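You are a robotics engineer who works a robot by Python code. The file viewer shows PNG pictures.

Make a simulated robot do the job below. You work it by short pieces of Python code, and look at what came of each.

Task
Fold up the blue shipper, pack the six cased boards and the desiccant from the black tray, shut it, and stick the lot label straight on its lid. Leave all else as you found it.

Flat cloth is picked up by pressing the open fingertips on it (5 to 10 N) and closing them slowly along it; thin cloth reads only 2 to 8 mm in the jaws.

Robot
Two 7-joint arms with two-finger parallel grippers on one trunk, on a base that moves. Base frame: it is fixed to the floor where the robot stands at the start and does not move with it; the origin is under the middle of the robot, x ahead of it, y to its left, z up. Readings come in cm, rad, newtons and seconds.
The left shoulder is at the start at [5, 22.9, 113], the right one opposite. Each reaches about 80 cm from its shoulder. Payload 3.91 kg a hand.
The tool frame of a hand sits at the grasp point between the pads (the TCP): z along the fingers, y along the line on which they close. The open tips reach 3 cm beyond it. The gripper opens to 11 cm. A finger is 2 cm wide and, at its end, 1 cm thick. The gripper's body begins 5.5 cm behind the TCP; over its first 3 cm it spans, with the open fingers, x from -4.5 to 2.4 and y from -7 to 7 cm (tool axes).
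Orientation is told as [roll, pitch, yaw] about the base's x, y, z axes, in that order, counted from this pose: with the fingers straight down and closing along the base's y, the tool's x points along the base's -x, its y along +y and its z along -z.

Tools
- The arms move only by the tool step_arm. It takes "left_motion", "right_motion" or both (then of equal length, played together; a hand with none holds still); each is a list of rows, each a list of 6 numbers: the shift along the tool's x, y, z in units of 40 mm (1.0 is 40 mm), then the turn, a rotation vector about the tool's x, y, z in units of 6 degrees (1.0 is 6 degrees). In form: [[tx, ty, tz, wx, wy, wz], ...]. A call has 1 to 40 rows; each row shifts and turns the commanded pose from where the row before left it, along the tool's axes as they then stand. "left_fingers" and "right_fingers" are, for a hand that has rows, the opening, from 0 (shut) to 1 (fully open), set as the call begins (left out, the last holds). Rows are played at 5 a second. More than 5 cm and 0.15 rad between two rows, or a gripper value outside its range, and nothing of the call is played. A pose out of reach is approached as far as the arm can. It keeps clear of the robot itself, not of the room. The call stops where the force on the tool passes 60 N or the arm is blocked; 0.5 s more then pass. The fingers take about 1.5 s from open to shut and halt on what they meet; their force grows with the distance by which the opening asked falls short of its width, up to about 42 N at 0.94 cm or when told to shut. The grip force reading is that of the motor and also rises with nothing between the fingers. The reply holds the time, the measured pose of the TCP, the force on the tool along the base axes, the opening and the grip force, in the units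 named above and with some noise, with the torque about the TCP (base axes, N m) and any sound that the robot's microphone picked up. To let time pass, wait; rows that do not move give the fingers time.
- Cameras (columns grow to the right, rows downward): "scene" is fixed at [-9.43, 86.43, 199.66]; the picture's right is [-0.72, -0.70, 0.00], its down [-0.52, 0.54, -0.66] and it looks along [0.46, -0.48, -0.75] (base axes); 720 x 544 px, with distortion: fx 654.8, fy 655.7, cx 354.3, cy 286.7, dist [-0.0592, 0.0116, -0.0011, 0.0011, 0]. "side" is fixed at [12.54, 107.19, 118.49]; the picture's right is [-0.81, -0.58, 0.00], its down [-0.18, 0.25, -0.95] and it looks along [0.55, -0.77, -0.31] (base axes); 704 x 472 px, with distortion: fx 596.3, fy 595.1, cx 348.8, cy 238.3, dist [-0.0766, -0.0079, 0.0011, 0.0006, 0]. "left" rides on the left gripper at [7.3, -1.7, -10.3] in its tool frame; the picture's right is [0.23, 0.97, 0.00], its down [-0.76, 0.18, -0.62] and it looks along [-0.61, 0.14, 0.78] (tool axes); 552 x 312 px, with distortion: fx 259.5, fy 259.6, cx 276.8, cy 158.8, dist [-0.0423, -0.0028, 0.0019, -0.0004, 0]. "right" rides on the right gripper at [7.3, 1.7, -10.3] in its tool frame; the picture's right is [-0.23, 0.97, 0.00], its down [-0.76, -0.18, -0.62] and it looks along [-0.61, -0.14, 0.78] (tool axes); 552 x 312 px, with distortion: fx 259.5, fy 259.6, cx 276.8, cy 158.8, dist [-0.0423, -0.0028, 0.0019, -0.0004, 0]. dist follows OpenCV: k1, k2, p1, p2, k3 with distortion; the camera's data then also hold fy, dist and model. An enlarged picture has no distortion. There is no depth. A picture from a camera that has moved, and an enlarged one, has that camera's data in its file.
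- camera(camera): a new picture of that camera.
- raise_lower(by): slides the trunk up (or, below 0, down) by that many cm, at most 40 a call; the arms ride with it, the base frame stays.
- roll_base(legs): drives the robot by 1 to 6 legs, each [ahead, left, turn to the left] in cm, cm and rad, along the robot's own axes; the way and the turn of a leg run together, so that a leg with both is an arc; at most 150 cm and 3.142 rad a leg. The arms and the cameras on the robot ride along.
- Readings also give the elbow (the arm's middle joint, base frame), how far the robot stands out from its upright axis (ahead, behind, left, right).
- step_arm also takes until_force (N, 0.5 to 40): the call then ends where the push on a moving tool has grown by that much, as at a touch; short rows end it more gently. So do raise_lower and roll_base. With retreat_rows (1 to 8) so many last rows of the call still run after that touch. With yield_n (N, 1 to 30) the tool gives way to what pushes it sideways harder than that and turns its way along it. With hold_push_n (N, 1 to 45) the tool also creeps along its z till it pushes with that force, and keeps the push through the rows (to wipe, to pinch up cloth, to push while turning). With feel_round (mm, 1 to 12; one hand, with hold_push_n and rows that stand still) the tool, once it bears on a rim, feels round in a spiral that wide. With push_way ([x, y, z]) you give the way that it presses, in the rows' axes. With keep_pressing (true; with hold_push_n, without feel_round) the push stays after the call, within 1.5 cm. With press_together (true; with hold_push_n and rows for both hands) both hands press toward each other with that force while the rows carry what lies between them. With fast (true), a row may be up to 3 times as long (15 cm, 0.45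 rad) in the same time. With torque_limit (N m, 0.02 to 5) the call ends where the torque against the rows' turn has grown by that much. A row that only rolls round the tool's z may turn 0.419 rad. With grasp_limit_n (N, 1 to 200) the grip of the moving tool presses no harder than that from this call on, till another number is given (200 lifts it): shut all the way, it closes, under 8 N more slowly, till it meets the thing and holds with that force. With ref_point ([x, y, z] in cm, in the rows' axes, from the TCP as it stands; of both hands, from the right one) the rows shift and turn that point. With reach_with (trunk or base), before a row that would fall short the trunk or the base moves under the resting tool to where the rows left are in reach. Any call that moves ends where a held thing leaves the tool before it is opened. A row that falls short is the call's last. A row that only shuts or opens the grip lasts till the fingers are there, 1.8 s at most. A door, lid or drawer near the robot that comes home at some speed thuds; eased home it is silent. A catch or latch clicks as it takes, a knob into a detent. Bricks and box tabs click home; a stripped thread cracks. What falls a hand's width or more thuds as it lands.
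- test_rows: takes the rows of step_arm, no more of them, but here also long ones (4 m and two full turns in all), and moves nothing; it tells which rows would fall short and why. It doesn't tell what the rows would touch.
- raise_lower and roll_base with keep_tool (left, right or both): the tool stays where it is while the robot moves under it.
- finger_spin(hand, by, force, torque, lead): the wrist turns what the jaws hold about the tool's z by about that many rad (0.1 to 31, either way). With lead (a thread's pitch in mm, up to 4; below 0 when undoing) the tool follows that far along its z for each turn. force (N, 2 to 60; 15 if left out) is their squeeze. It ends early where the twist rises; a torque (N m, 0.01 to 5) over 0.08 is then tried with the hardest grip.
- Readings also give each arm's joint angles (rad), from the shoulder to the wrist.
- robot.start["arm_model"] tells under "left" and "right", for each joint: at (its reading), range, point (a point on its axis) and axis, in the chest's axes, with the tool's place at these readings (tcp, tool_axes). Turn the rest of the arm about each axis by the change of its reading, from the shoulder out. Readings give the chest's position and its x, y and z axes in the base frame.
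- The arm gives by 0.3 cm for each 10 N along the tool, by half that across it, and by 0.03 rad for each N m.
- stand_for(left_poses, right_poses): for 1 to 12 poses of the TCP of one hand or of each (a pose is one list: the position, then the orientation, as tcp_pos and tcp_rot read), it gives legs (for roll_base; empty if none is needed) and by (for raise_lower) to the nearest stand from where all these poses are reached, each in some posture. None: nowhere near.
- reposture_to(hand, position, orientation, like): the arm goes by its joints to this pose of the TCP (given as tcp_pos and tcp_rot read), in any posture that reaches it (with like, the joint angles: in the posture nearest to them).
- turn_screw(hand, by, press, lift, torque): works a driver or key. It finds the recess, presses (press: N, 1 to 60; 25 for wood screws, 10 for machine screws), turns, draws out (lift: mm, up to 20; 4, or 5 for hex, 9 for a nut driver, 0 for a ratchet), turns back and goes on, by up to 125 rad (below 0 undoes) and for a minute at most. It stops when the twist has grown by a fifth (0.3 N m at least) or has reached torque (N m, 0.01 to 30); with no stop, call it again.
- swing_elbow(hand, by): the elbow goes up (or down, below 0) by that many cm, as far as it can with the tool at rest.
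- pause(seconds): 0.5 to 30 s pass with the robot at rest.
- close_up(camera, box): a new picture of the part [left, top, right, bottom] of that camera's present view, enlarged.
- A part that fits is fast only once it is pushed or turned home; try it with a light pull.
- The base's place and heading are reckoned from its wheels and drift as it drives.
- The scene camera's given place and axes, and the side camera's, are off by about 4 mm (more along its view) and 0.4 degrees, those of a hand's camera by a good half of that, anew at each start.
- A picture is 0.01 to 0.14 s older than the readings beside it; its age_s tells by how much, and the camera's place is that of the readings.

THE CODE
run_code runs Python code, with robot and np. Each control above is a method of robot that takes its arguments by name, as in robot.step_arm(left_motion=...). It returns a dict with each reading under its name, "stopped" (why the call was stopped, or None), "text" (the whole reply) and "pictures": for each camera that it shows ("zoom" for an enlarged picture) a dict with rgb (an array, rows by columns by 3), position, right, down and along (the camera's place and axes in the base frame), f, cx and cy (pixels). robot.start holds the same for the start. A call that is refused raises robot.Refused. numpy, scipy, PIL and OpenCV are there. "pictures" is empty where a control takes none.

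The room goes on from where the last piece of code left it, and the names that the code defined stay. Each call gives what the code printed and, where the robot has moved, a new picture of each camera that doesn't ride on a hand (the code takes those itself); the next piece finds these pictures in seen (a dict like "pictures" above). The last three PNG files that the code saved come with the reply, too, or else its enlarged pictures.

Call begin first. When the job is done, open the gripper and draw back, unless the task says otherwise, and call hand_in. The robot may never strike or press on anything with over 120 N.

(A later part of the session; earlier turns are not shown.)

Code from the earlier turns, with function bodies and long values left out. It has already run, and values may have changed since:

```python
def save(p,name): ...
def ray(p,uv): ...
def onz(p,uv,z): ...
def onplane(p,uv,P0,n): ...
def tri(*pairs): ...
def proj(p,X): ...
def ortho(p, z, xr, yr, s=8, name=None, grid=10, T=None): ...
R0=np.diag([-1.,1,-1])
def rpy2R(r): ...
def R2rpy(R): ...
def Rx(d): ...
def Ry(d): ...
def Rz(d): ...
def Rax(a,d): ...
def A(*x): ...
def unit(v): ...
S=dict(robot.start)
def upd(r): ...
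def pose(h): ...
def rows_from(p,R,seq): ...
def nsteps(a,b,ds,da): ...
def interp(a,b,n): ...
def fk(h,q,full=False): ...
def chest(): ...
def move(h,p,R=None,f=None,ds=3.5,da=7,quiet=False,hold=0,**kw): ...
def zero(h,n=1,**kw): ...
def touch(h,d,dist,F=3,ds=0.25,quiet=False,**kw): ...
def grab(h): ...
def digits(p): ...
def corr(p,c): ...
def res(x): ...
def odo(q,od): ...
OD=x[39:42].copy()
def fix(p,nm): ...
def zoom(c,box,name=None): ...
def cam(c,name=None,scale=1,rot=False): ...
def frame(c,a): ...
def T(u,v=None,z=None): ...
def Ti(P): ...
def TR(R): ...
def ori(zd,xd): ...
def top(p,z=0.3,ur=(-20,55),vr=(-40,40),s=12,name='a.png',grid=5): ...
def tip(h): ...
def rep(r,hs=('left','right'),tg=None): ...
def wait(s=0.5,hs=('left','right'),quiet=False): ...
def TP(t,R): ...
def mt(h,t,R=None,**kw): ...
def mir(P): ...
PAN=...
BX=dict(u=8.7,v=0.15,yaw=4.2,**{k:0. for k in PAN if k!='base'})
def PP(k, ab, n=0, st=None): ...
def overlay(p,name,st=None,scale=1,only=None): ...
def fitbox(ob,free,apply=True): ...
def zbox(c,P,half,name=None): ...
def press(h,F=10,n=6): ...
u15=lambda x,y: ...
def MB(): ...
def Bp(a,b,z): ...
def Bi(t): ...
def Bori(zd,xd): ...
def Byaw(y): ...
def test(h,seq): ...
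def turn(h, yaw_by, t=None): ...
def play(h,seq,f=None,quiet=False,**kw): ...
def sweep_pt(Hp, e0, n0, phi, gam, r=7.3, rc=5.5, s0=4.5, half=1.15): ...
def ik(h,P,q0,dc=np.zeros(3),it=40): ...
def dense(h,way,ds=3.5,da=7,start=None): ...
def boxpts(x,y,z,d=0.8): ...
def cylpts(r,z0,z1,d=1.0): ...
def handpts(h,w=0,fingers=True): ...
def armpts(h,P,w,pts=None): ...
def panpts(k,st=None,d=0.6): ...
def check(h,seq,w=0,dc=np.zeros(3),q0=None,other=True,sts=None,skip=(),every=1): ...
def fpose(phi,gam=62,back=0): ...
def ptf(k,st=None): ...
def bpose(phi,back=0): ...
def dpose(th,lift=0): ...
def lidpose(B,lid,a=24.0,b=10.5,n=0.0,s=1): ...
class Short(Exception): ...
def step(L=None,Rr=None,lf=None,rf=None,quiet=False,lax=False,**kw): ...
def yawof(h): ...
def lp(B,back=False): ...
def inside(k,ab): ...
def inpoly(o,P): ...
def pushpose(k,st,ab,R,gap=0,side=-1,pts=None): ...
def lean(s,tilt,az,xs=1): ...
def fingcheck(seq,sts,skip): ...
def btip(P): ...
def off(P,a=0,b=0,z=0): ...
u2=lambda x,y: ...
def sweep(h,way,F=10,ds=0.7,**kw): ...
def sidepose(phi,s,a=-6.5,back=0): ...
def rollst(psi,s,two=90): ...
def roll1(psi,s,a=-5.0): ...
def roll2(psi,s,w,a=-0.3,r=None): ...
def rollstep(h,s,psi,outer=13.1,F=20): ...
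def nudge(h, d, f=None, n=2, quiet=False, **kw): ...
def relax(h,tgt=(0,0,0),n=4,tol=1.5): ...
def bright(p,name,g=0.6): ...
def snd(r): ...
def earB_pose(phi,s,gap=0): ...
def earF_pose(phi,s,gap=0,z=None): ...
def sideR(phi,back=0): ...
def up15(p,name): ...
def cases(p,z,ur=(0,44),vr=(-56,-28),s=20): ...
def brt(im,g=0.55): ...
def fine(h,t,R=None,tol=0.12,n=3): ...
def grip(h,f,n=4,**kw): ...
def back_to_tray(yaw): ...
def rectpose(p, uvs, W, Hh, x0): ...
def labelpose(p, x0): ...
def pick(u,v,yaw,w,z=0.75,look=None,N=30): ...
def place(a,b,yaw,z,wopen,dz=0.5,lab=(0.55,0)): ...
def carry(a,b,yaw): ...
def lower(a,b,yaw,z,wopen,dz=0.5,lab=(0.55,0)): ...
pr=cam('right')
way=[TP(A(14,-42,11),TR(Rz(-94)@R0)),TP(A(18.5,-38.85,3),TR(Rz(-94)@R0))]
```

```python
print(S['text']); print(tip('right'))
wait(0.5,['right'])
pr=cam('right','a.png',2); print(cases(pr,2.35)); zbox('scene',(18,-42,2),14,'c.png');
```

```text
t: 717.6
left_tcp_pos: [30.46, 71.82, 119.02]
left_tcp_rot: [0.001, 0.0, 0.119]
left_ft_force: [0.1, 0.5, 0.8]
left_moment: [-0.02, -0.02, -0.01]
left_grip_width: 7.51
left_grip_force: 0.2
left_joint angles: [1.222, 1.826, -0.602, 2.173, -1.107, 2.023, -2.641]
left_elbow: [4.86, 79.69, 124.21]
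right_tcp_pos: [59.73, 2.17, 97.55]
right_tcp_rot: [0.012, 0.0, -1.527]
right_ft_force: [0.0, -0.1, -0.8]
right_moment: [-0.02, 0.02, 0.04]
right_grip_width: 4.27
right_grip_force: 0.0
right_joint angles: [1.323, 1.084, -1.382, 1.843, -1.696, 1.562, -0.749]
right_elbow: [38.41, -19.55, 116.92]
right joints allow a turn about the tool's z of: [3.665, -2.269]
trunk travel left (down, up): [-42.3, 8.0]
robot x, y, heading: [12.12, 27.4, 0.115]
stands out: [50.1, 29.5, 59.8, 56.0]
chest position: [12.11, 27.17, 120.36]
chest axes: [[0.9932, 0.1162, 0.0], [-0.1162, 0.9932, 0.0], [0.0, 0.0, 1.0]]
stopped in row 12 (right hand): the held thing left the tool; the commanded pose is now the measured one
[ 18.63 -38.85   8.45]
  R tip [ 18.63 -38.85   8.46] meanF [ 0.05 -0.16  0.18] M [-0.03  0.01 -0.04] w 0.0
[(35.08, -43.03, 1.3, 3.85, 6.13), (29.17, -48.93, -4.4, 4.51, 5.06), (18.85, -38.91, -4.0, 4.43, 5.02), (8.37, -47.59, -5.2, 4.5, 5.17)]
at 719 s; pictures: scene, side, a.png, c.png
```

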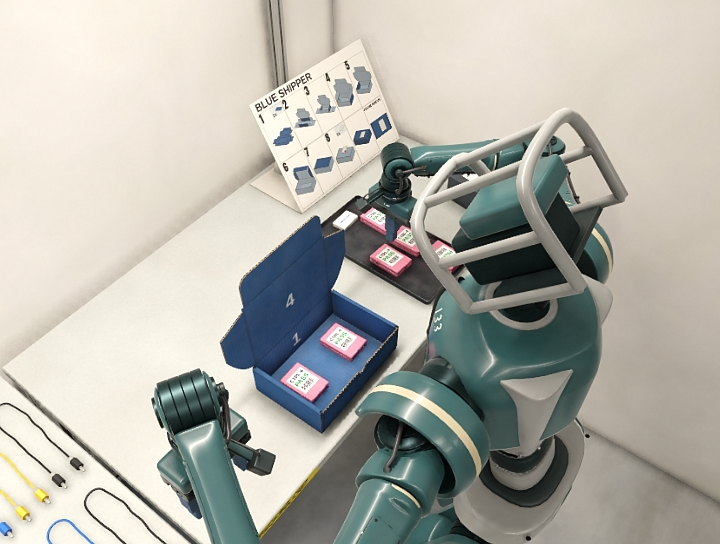

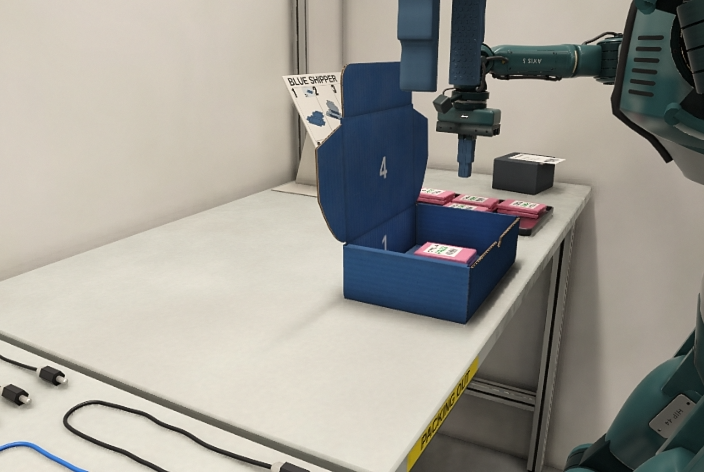

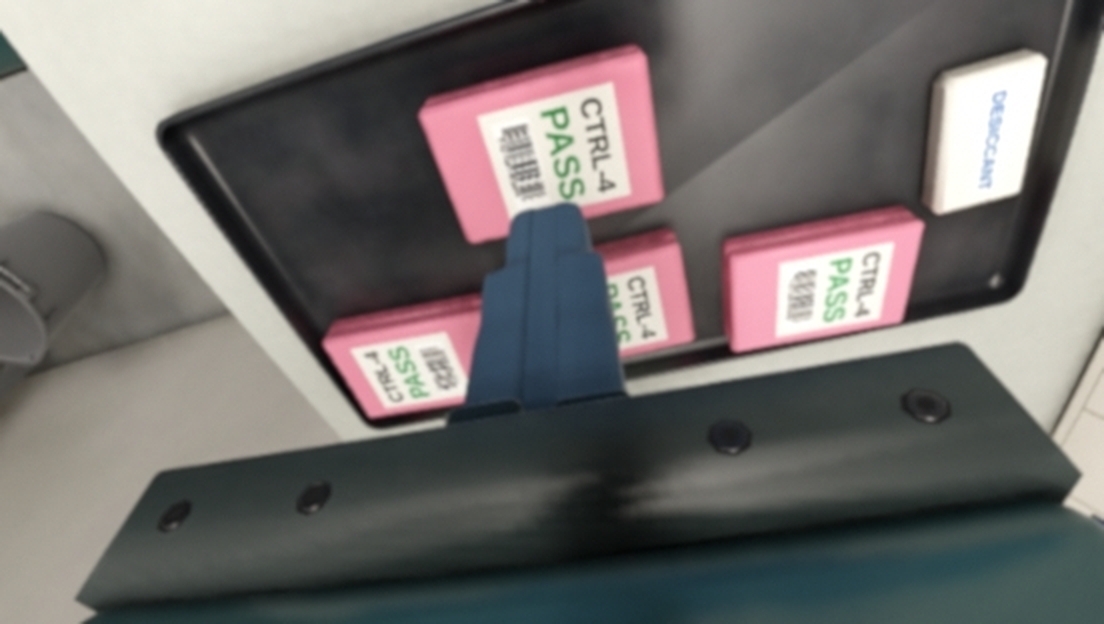

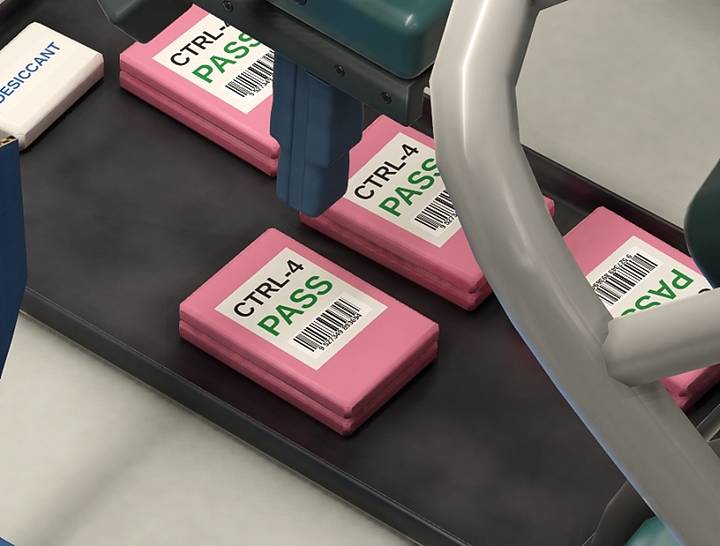

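```python
import inspect
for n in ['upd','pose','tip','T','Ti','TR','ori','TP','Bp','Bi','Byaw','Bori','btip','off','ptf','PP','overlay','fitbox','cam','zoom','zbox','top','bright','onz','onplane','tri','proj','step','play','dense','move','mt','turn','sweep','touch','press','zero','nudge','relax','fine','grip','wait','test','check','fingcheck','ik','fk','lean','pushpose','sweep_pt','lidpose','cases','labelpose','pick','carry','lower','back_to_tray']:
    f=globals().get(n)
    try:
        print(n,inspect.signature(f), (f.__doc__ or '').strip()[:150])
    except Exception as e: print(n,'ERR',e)
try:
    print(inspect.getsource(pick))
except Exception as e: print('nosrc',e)
print(BX, OD)
print(tip('left'),tip('right'))
```

```text
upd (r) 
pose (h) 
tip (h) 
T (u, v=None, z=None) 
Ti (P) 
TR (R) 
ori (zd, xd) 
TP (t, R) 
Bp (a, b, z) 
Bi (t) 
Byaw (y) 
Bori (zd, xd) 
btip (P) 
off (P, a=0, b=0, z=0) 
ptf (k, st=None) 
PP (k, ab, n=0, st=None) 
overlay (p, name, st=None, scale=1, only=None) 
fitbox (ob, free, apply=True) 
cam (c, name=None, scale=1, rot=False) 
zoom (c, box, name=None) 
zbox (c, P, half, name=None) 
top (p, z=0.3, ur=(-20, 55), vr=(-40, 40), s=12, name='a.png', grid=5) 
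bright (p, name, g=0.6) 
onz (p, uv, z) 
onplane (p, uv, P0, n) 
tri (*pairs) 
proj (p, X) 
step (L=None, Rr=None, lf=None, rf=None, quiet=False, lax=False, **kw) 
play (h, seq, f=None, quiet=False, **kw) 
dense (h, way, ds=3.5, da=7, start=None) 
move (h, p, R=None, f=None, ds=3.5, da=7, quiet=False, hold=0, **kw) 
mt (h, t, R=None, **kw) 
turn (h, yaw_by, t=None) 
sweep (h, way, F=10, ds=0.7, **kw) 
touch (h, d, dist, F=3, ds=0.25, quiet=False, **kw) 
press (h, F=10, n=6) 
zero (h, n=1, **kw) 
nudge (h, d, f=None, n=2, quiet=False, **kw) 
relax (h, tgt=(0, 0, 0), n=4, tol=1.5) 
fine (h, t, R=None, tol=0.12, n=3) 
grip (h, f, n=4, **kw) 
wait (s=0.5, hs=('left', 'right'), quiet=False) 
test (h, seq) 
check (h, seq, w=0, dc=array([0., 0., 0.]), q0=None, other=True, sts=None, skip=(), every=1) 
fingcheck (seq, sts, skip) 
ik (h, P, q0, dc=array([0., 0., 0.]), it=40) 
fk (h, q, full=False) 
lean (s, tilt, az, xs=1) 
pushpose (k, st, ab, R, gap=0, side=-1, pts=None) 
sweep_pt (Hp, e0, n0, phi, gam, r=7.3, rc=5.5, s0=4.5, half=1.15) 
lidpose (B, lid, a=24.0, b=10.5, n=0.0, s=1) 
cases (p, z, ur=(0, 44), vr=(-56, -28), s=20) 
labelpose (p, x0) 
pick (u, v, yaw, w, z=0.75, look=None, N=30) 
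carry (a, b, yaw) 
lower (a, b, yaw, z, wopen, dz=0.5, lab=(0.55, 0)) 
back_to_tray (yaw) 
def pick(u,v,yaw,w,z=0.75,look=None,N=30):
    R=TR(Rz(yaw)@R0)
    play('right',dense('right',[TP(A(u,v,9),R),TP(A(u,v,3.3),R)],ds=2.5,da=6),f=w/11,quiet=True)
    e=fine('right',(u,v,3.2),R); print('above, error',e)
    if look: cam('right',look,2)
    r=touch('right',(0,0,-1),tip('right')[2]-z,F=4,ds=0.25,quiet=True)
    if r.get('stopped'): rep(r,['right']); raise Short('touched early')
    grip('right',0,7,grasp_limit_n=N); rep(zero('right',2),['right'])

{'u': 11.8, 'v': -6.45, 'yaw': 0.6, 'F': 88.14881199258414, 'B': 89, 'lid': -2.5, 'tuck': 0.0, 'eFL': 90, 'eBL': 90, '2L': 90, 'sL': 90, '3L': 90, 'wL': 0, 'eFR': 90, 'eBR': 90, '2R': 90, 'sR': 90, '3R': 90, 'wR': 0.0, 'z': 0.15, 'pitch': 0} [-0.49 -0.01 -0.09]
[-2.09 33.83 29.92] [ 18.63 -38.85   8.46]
at 719 s; pictures: none, as the robot has not moved
```

```python
print(PAN)
p=cam('right','a.png',2)
```

```text
{'base': (None, None, None, [(-8.36, -12.86), (-8.36, 12.86), (8.36, 12.86), (8.36, -12.86)]), 'F': ('base', (-8.36, 0), (0, 1), [(-8.36, -12.53), (-15.66, -12.53), (-15.66, 12.53), (-8.36, 12.53)]), 'B': ('base', (8.36, 0), (0, -1), [(8.36, -12.53), (15.66, -12.53), (15.66, 12.53), (8.36, 12.53)]), 'lid': ('B', (15.66, 0), (0, -1), [(15.66, -11.78), (32.06, -11.78), (32.06, 11.78), (15.66, 11.78)]), 'tuck': ('lid', (32.06, 0), (0, -1), [(32.06, -11.28), (36.7, -11.28), (38.1, -10.7), (38.72, -9.2), (38.72, 9.2), (38.1, 10.7), (36.7, 11.28), (32.06, 11.28)]), 'eFL': ('F', (0, 12.53), (1, 0), [(-8.66, 12.53), (-8.66, 20.1), (-9.059999999999999, 20.47), (-13.85, 20.47), (-15.05, 17.95), (-15.5, 12.53)]), 'eBL': ('B', (0, 12.53), (1, 0), [(8.66, 12.53), (8.66, 20.1), (9.059999999999999, 20.47), (13.85, 20.47), (15.05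, 17.95), (15.5, 12.53)]), '2L': ('base', (0, 12.86), (1, 0), [(-8.36, 12.86), (-8.36, 20.17), (8.36, 20.17), (8.36, 12.86)]), 'sL': ('2L', (0, 20.17), (1, 0), [(-8.15, 20.17), (-8.15, 20.78), (8.15, 20.78), (8.15, 20.17)]), '3L': ('sL', (0, 20.78), (1, 0), [(-8.15, 20.78), (-7.8, 27.94), (7.8, 27.94), (8.15, 20.78)]), 'wL': ('lid', (0, 11.78), (1, 0), [(15.86, 11.78), (16.3, 13.3), (17.6, 14.9), (20, 16.7), (22.8, 18.1), (29.2, 18.1), (31.4, 11.78)]), 'eFR': ('F', (0, -12.53), (-1, 0), [(-8.66, -12.53), (-8.66, -20.1), (-9.059999999999999, -20.47), (-13.85, -20.47), (-15.05, -17.95), (-15.5, -12.53)]), 'eBR': ('B', (0, -12.53), (-1, 0), [(8.66, -12.53), (8.66, -20.1), (9.059999999999999, -20.47), (13.85, -20.47), (15.05, -17.95), (15.5, -12.53)]), '2R': ('base', (0, -12.86), (-1, 0), [(-8.36, -12.86), (-8.36, -20.17), (8.36, -20.17), (8.36, -12.86)]), 'sR': ('2R', (0, -20.17), (-1, 0), [(-8.15, -20.17), (-8.15, -20.78), (8.15, -20.78), (8.15, -20.17)]), '3R': ('sR', (0, -20.78), (-1, 0), [(-8.15, -20.78), (-7.8, -27.94), (7.8, -27.94), (8.15, -20.78)]), 'wR': ('lid', (0, -11.78), (-1, 0), [(15.86, -11.78), (16.3, -13.3), (17.6, -14.9), (20, -16.7), (22.8, -18.1), (29.2, -18.1), (31.4, -11.78)])}
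at 719 s; pictures: a.png
```

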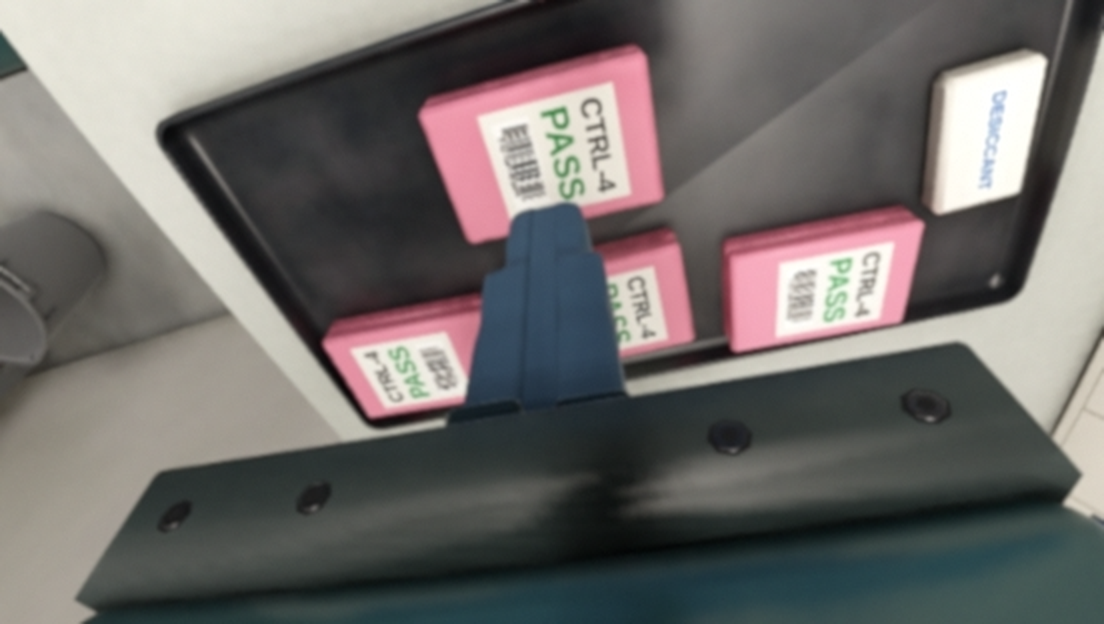

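```python
ps=cam('scene','a.png',2); pd=cam('side','b.png',2)
print(cases(p,2.35))
```

```text
[(35.07, -43.03, 1.0, 3.85, 6.11), (29.17, -48.93, -4.4, 4.48, 5.04), (18.85, -38.91, -4.1, 4.43, 5.02), (8.37, -47.58, -5.4, 4.49, 5.17)]
at 719 s; pictures: a.png, b.png
```

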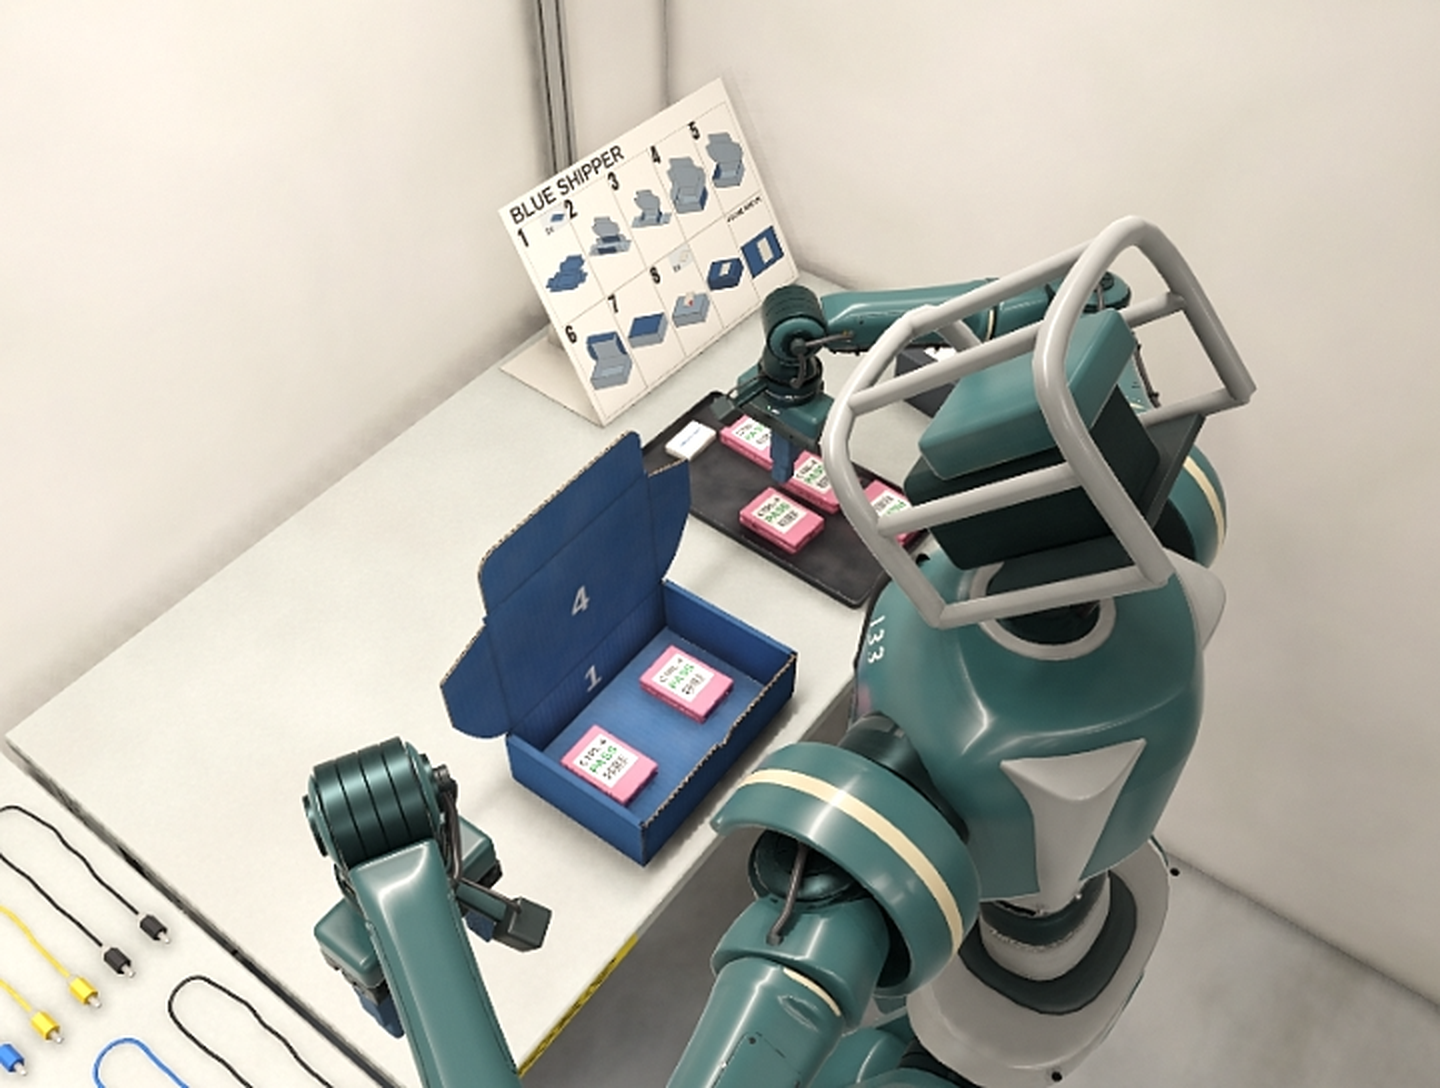

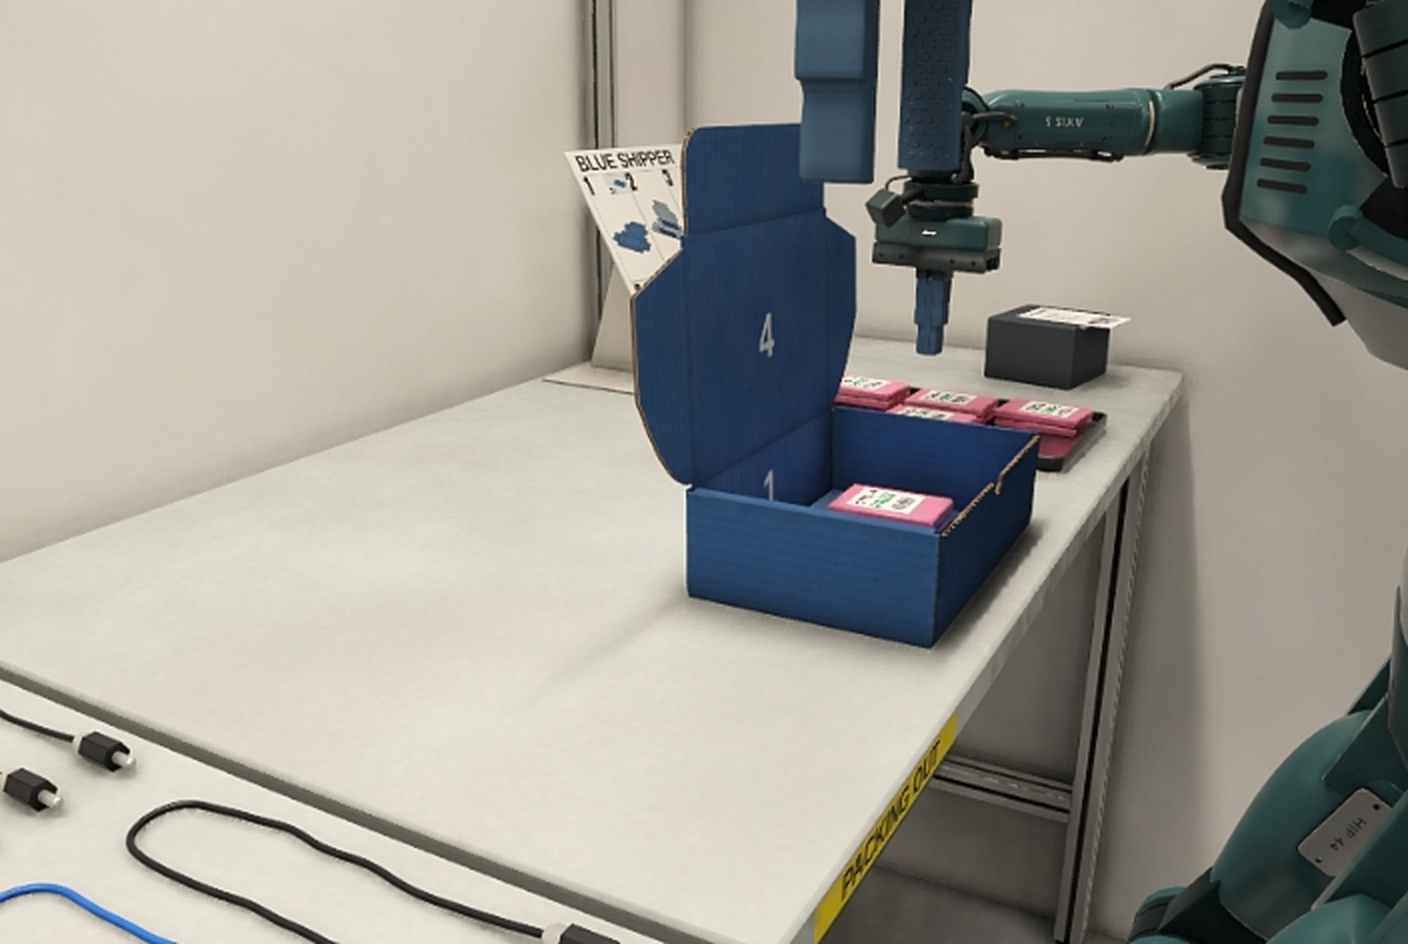

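```python
z=zoom('scene',[280,110,400,200],'a.png')
z2=zoom('scene',[350,215,470,305],'b.png')
z3=zoom('side',[400,140,580,260],'c.png')
```

```text
at 719 s; pictures: a.png, b.png, c.png
```

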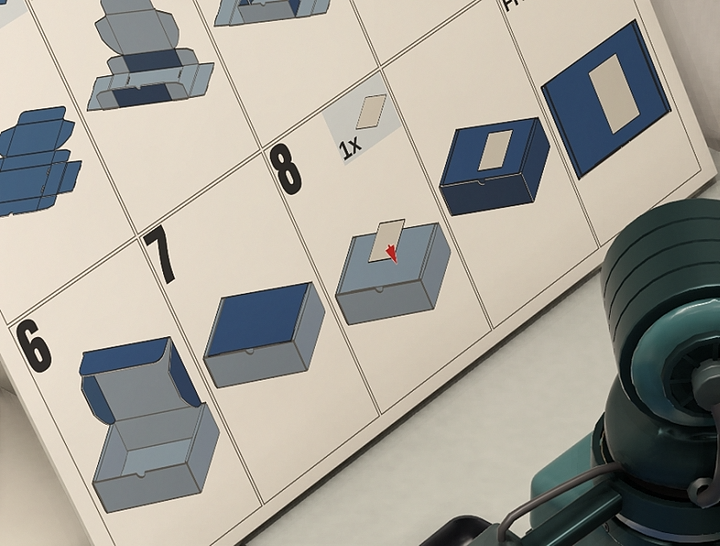

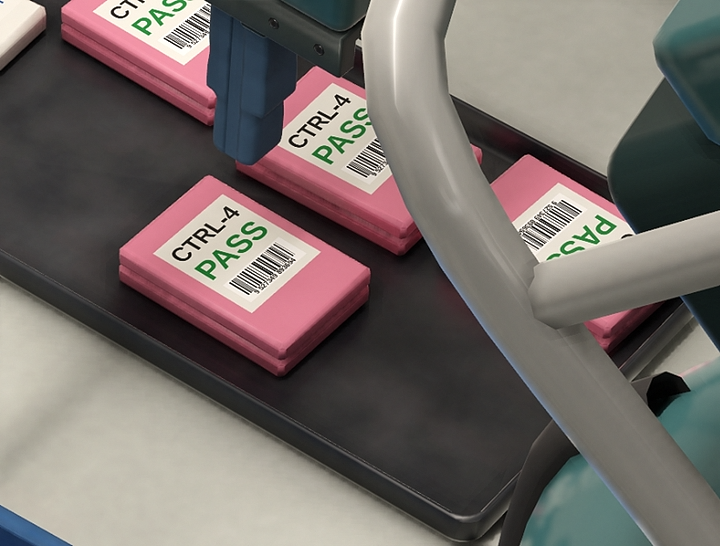

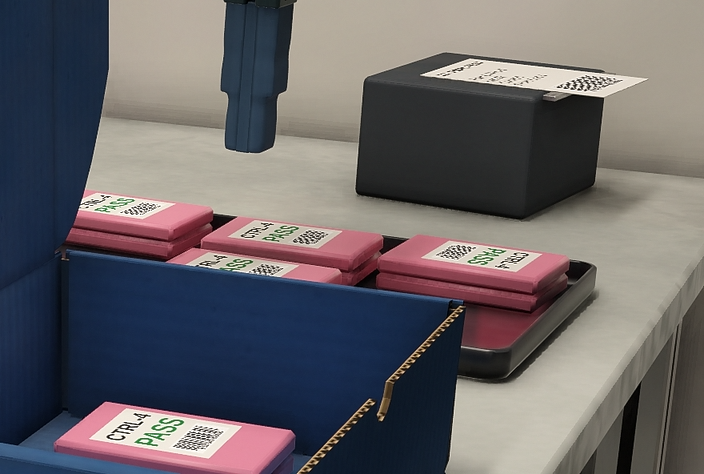

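```python
grip('right',6.7/11,3)
pick(18.35,-38.9,-4,6.7,z=0.8,look='a.png',N=35)
def lift(lab=(0.55,0),yaw=0):
    for dz in (0.5,1.0,2.5):
        r=play('right',dense('right',[off(pose('right'),0,0,dz)],ds=0.25 if dz<2 else 0.5),quiet=True)
        if r.get('stopped'): rep(r,['right']); raise Short('stopped')
        r=wait(0.5,quiet=True); t=tip('right')
        try: L=labelpose(cam('right'),np.r_[t[0]+lab[0],t[1]+lab[1],t[2]+1.5,0,0,yaw]) if lab else None; print('tip',t,'w',S['right_grip_width'],S['right_grip_force'],'Fz',r['right_mean force'][2],'label rel',None if L is None else (L[0]-t,L[1]))
        except Exception as e: print('no label',e)
lift(yaw=-4)
cam('right','b.png',2); z3=zoom('side',[400,140,580,260],'c.png')
```

```text
above, error [-0.04  0.08 -0.02]
R tip [ 18.05 -38.69   0.8 ] z [ 0.01 -0.   -1.  ] F [ 1.  -0.1 -0.8] w 5.68 33.1 
tip [ 18.06 -38.87   1.31] w 5.68 33.5 Fz -0.36 label rel (array([0.57, 0.1 , 1.64]), -3.8)
tip [ 18.05 -38.91   2.14] w 5.68 33.2 Fz -0.76 label rel (array([0.61, 0.09, 1.82]), -3.7)
tip [ 18.08 -38.86   4.66] w 5.68 33.7 Fz -0.25 label rel (array([0.51, 0.06, 1.66]), -3.7)
at 736 s; pictures: scene, side, a.png, b.png, c.png
```

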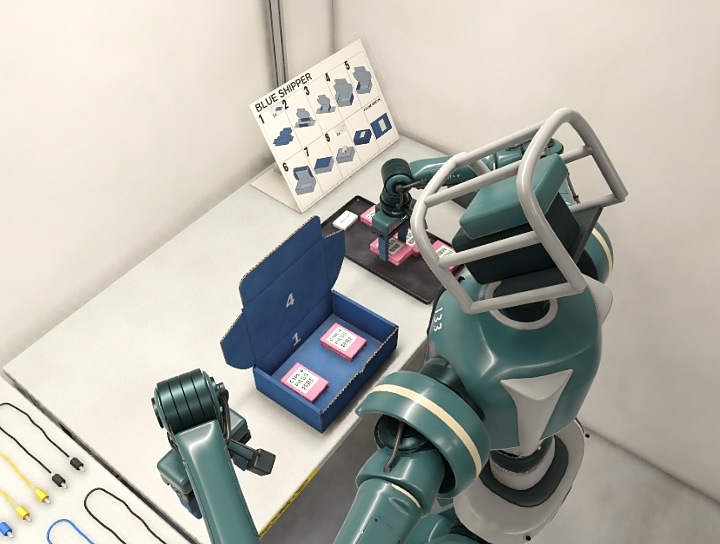

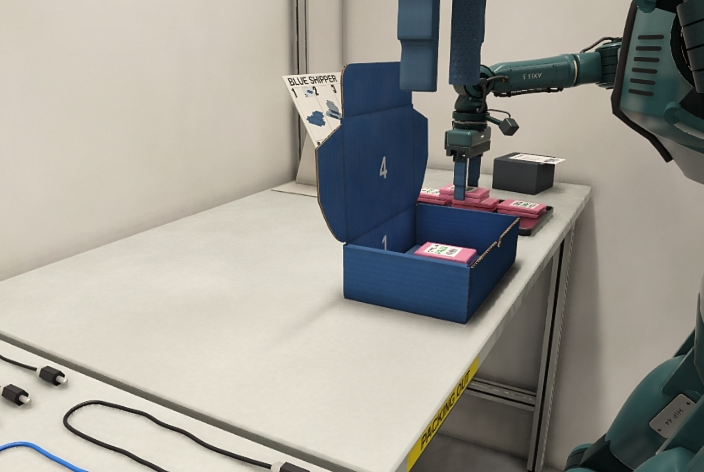

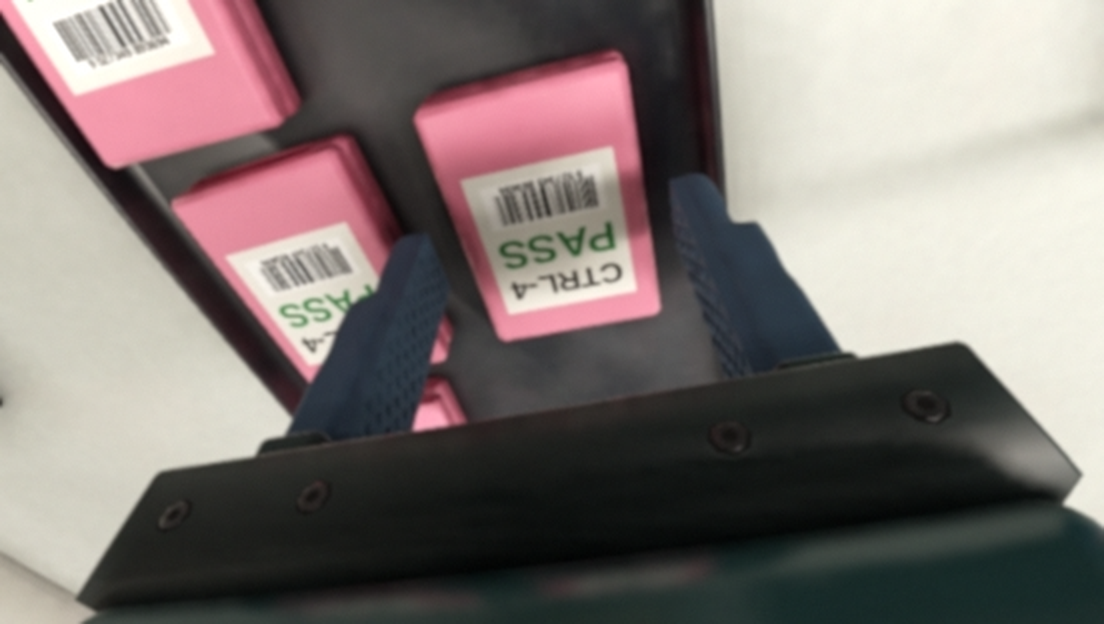

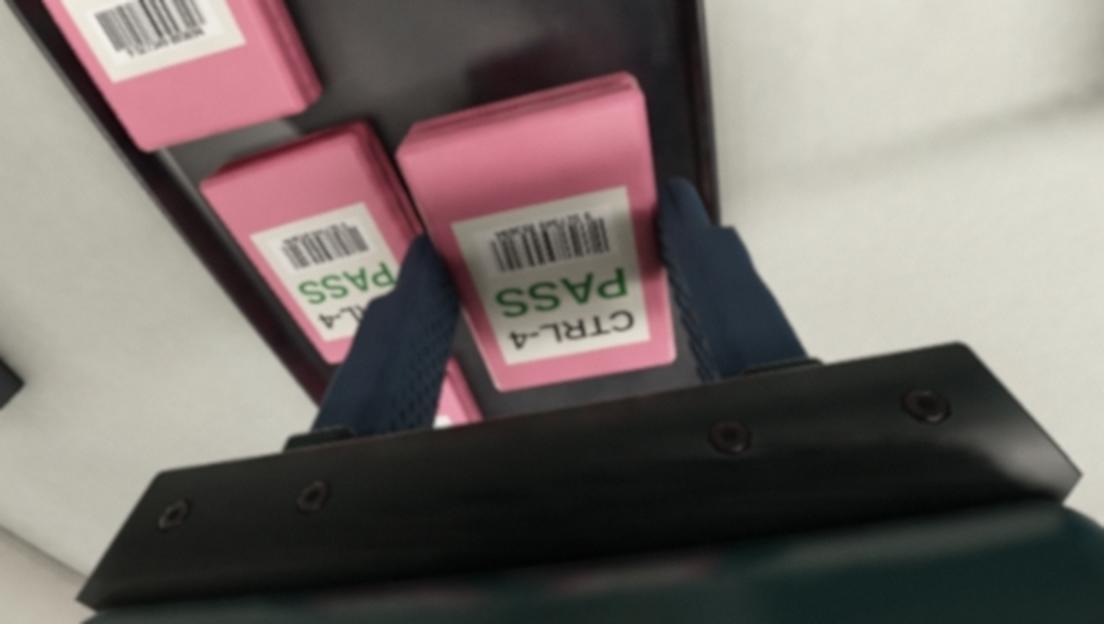

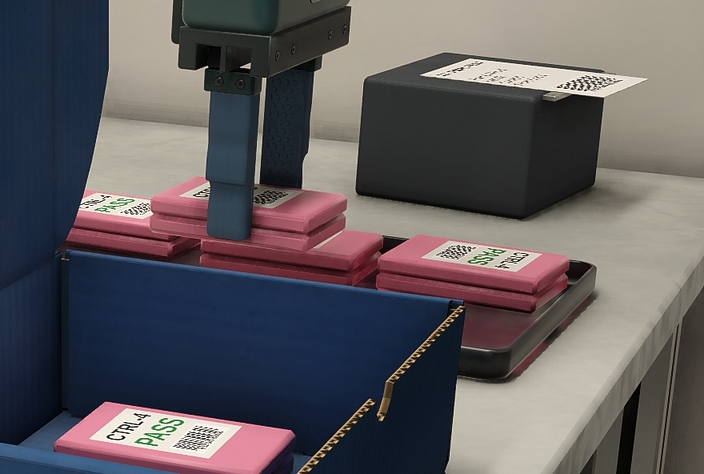

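```python
carry(0.8,6.75,0)
lower(0.8,6.75,0,2.33,6.7,dz=0.45)
p=cam('right','a.png',2)
zbox('scene',Bp(0,0,4),20,'b.png')
```

```text
label rel tip [0.68 0.05 1.92]
in box, error [ 0.08 -0.03  0.06] w 5.68
set down at [1.02 6.79 2.57] expected z 2.7800000000000002 True
at 756 s; pictures: scene, side, a.png, b.png
```

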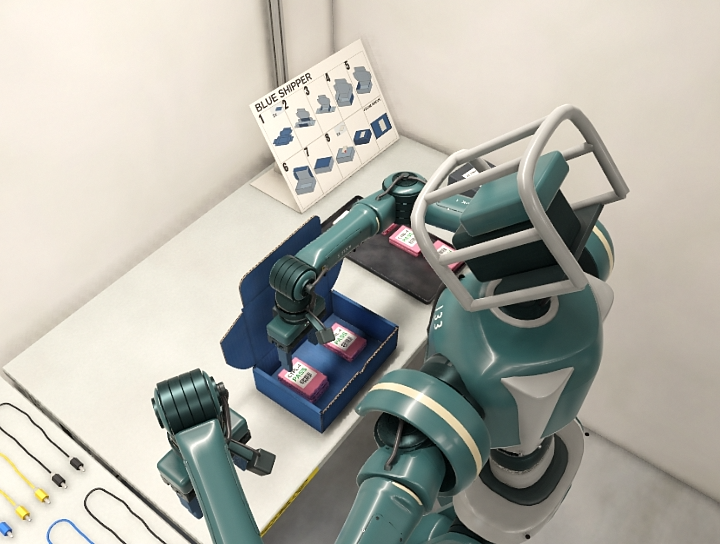

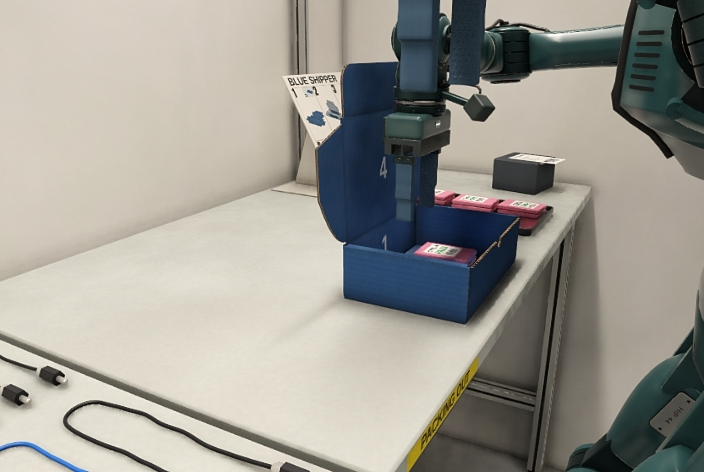

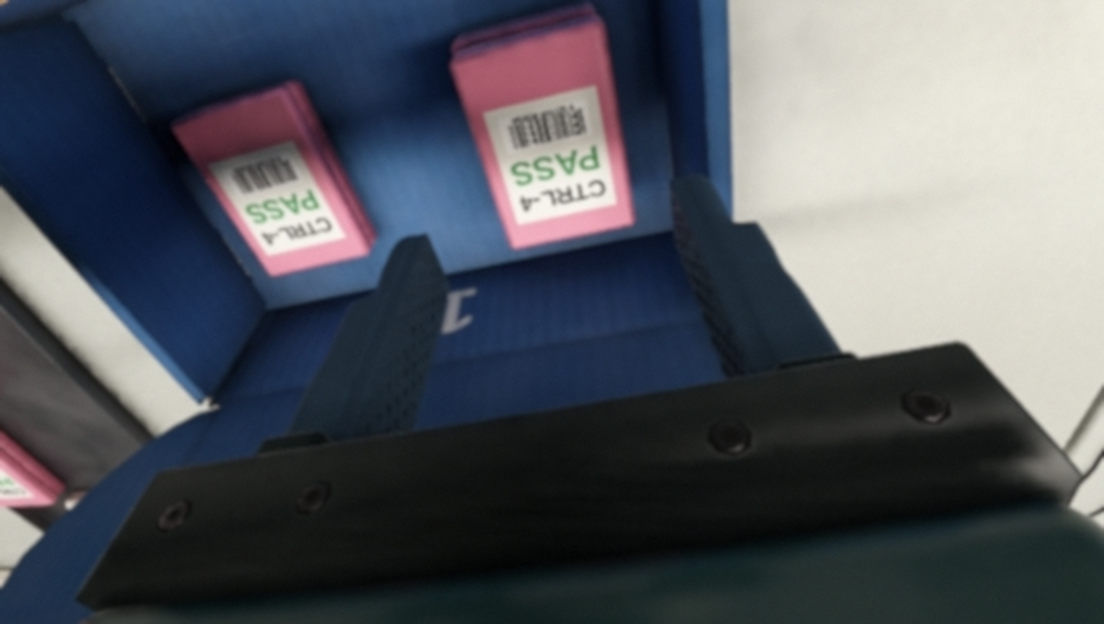

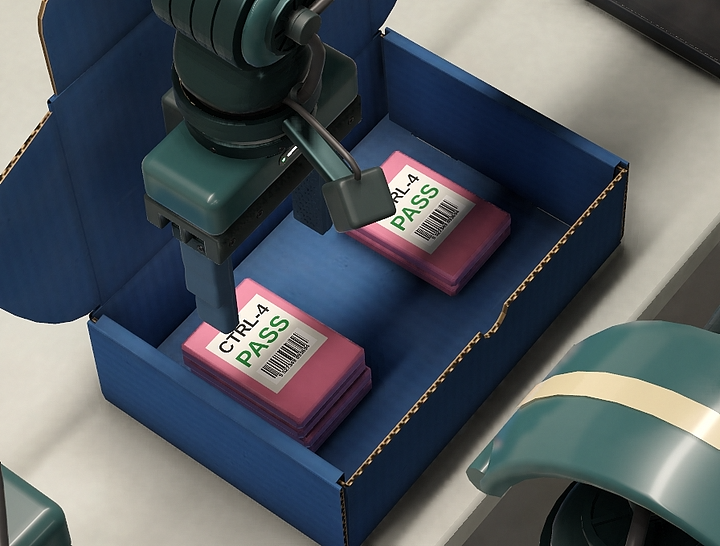

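```python
back_to_tray(-1)
pick(18.3,-47.0,-1.1,6.6,z=0.8,look='a.png',N=35)
lift(yaw=-1)
cam('right','b.png',2)
```

```text
above, error [ 0.05  0.02 -0.01]
R tip [ 18.23 -46.9    0.8 ] z [ 0.01  0.   -1.  ] F [-0.8  0.4  0. ] w 5.69 33.1 
tip [ 18.26 -46.99   1.3 ] w 5.69 33.1 Fz -0.16 label rel (array([ 0.38, -0.02,  1.75]), -1.0)
tip [ 18.2  -47.02   2.34] w 5.69 32.7 Fz -0.84 label rel (array([0.3 , 0.15, 1.83]), -1.0)
tip [ 18.05 -47.05   4.59] w 5.69 33.3 Fz -0.56 label rel (array([0.48, 0.04, 1.8 ]), -1.2)
at 772 s; pictures: scene, side, a.png, b.png
```

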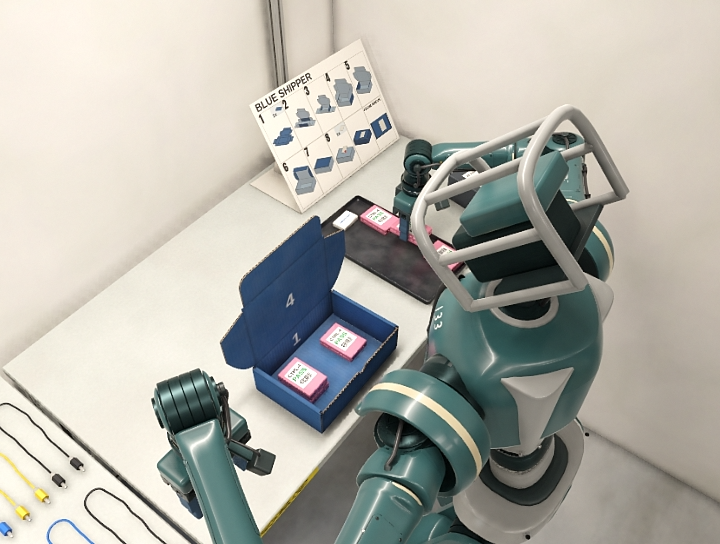

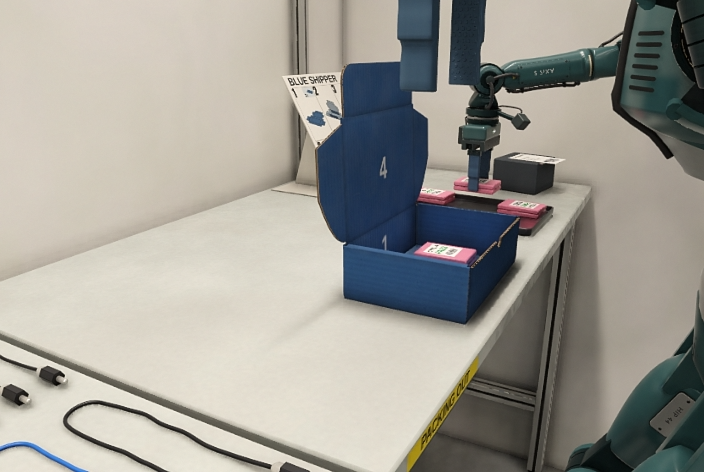

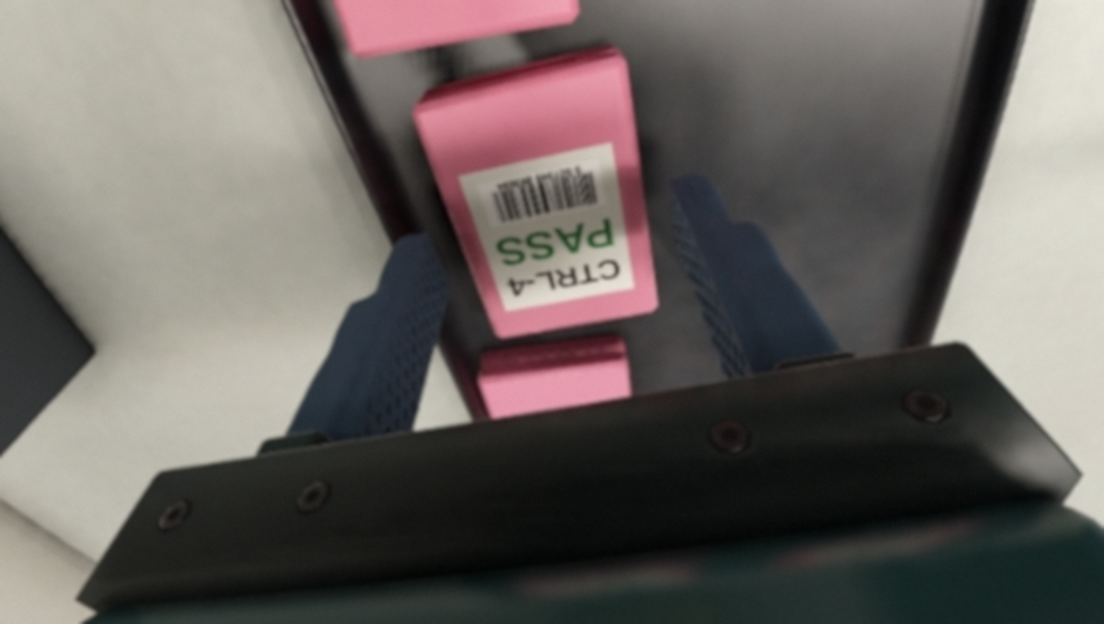

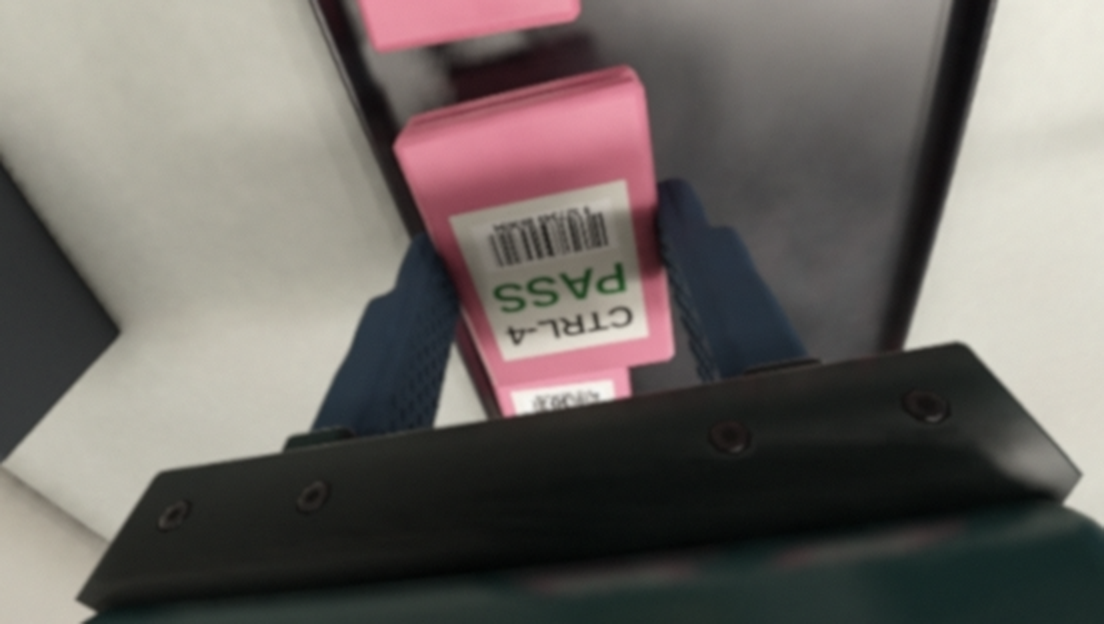

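```python
carry(0.8,-6.46,0)
lower(0.8,-6.46,0,2.33,6.7,dz=0.4)
cam('right','a.png',2)
back_to_tray(-5)
zbox('scene',Bp(0,0,4),20,'b.png')
mt('right',(12,-46,9),TR(Rz(-5)@R0),quiet=True); wait(0.5,quiet=True)
p=cam('right'); top(p,2.35,(0,24),(-56,-36),30,'c.png',2); print(cases(p,2.35))
```

```text
label rel tip [0.19 0.3  1.56]
in box, error [ 0.08 -0.01  0.09] w 5.69
set down at [ 0.68 -6.28  2.59] expected z 2.73 True
[(8.27, -47.38, -5.3, 4.38, 4.97)]
at 795 s; pictures: scene, side, a.png, b.png, c.png
```

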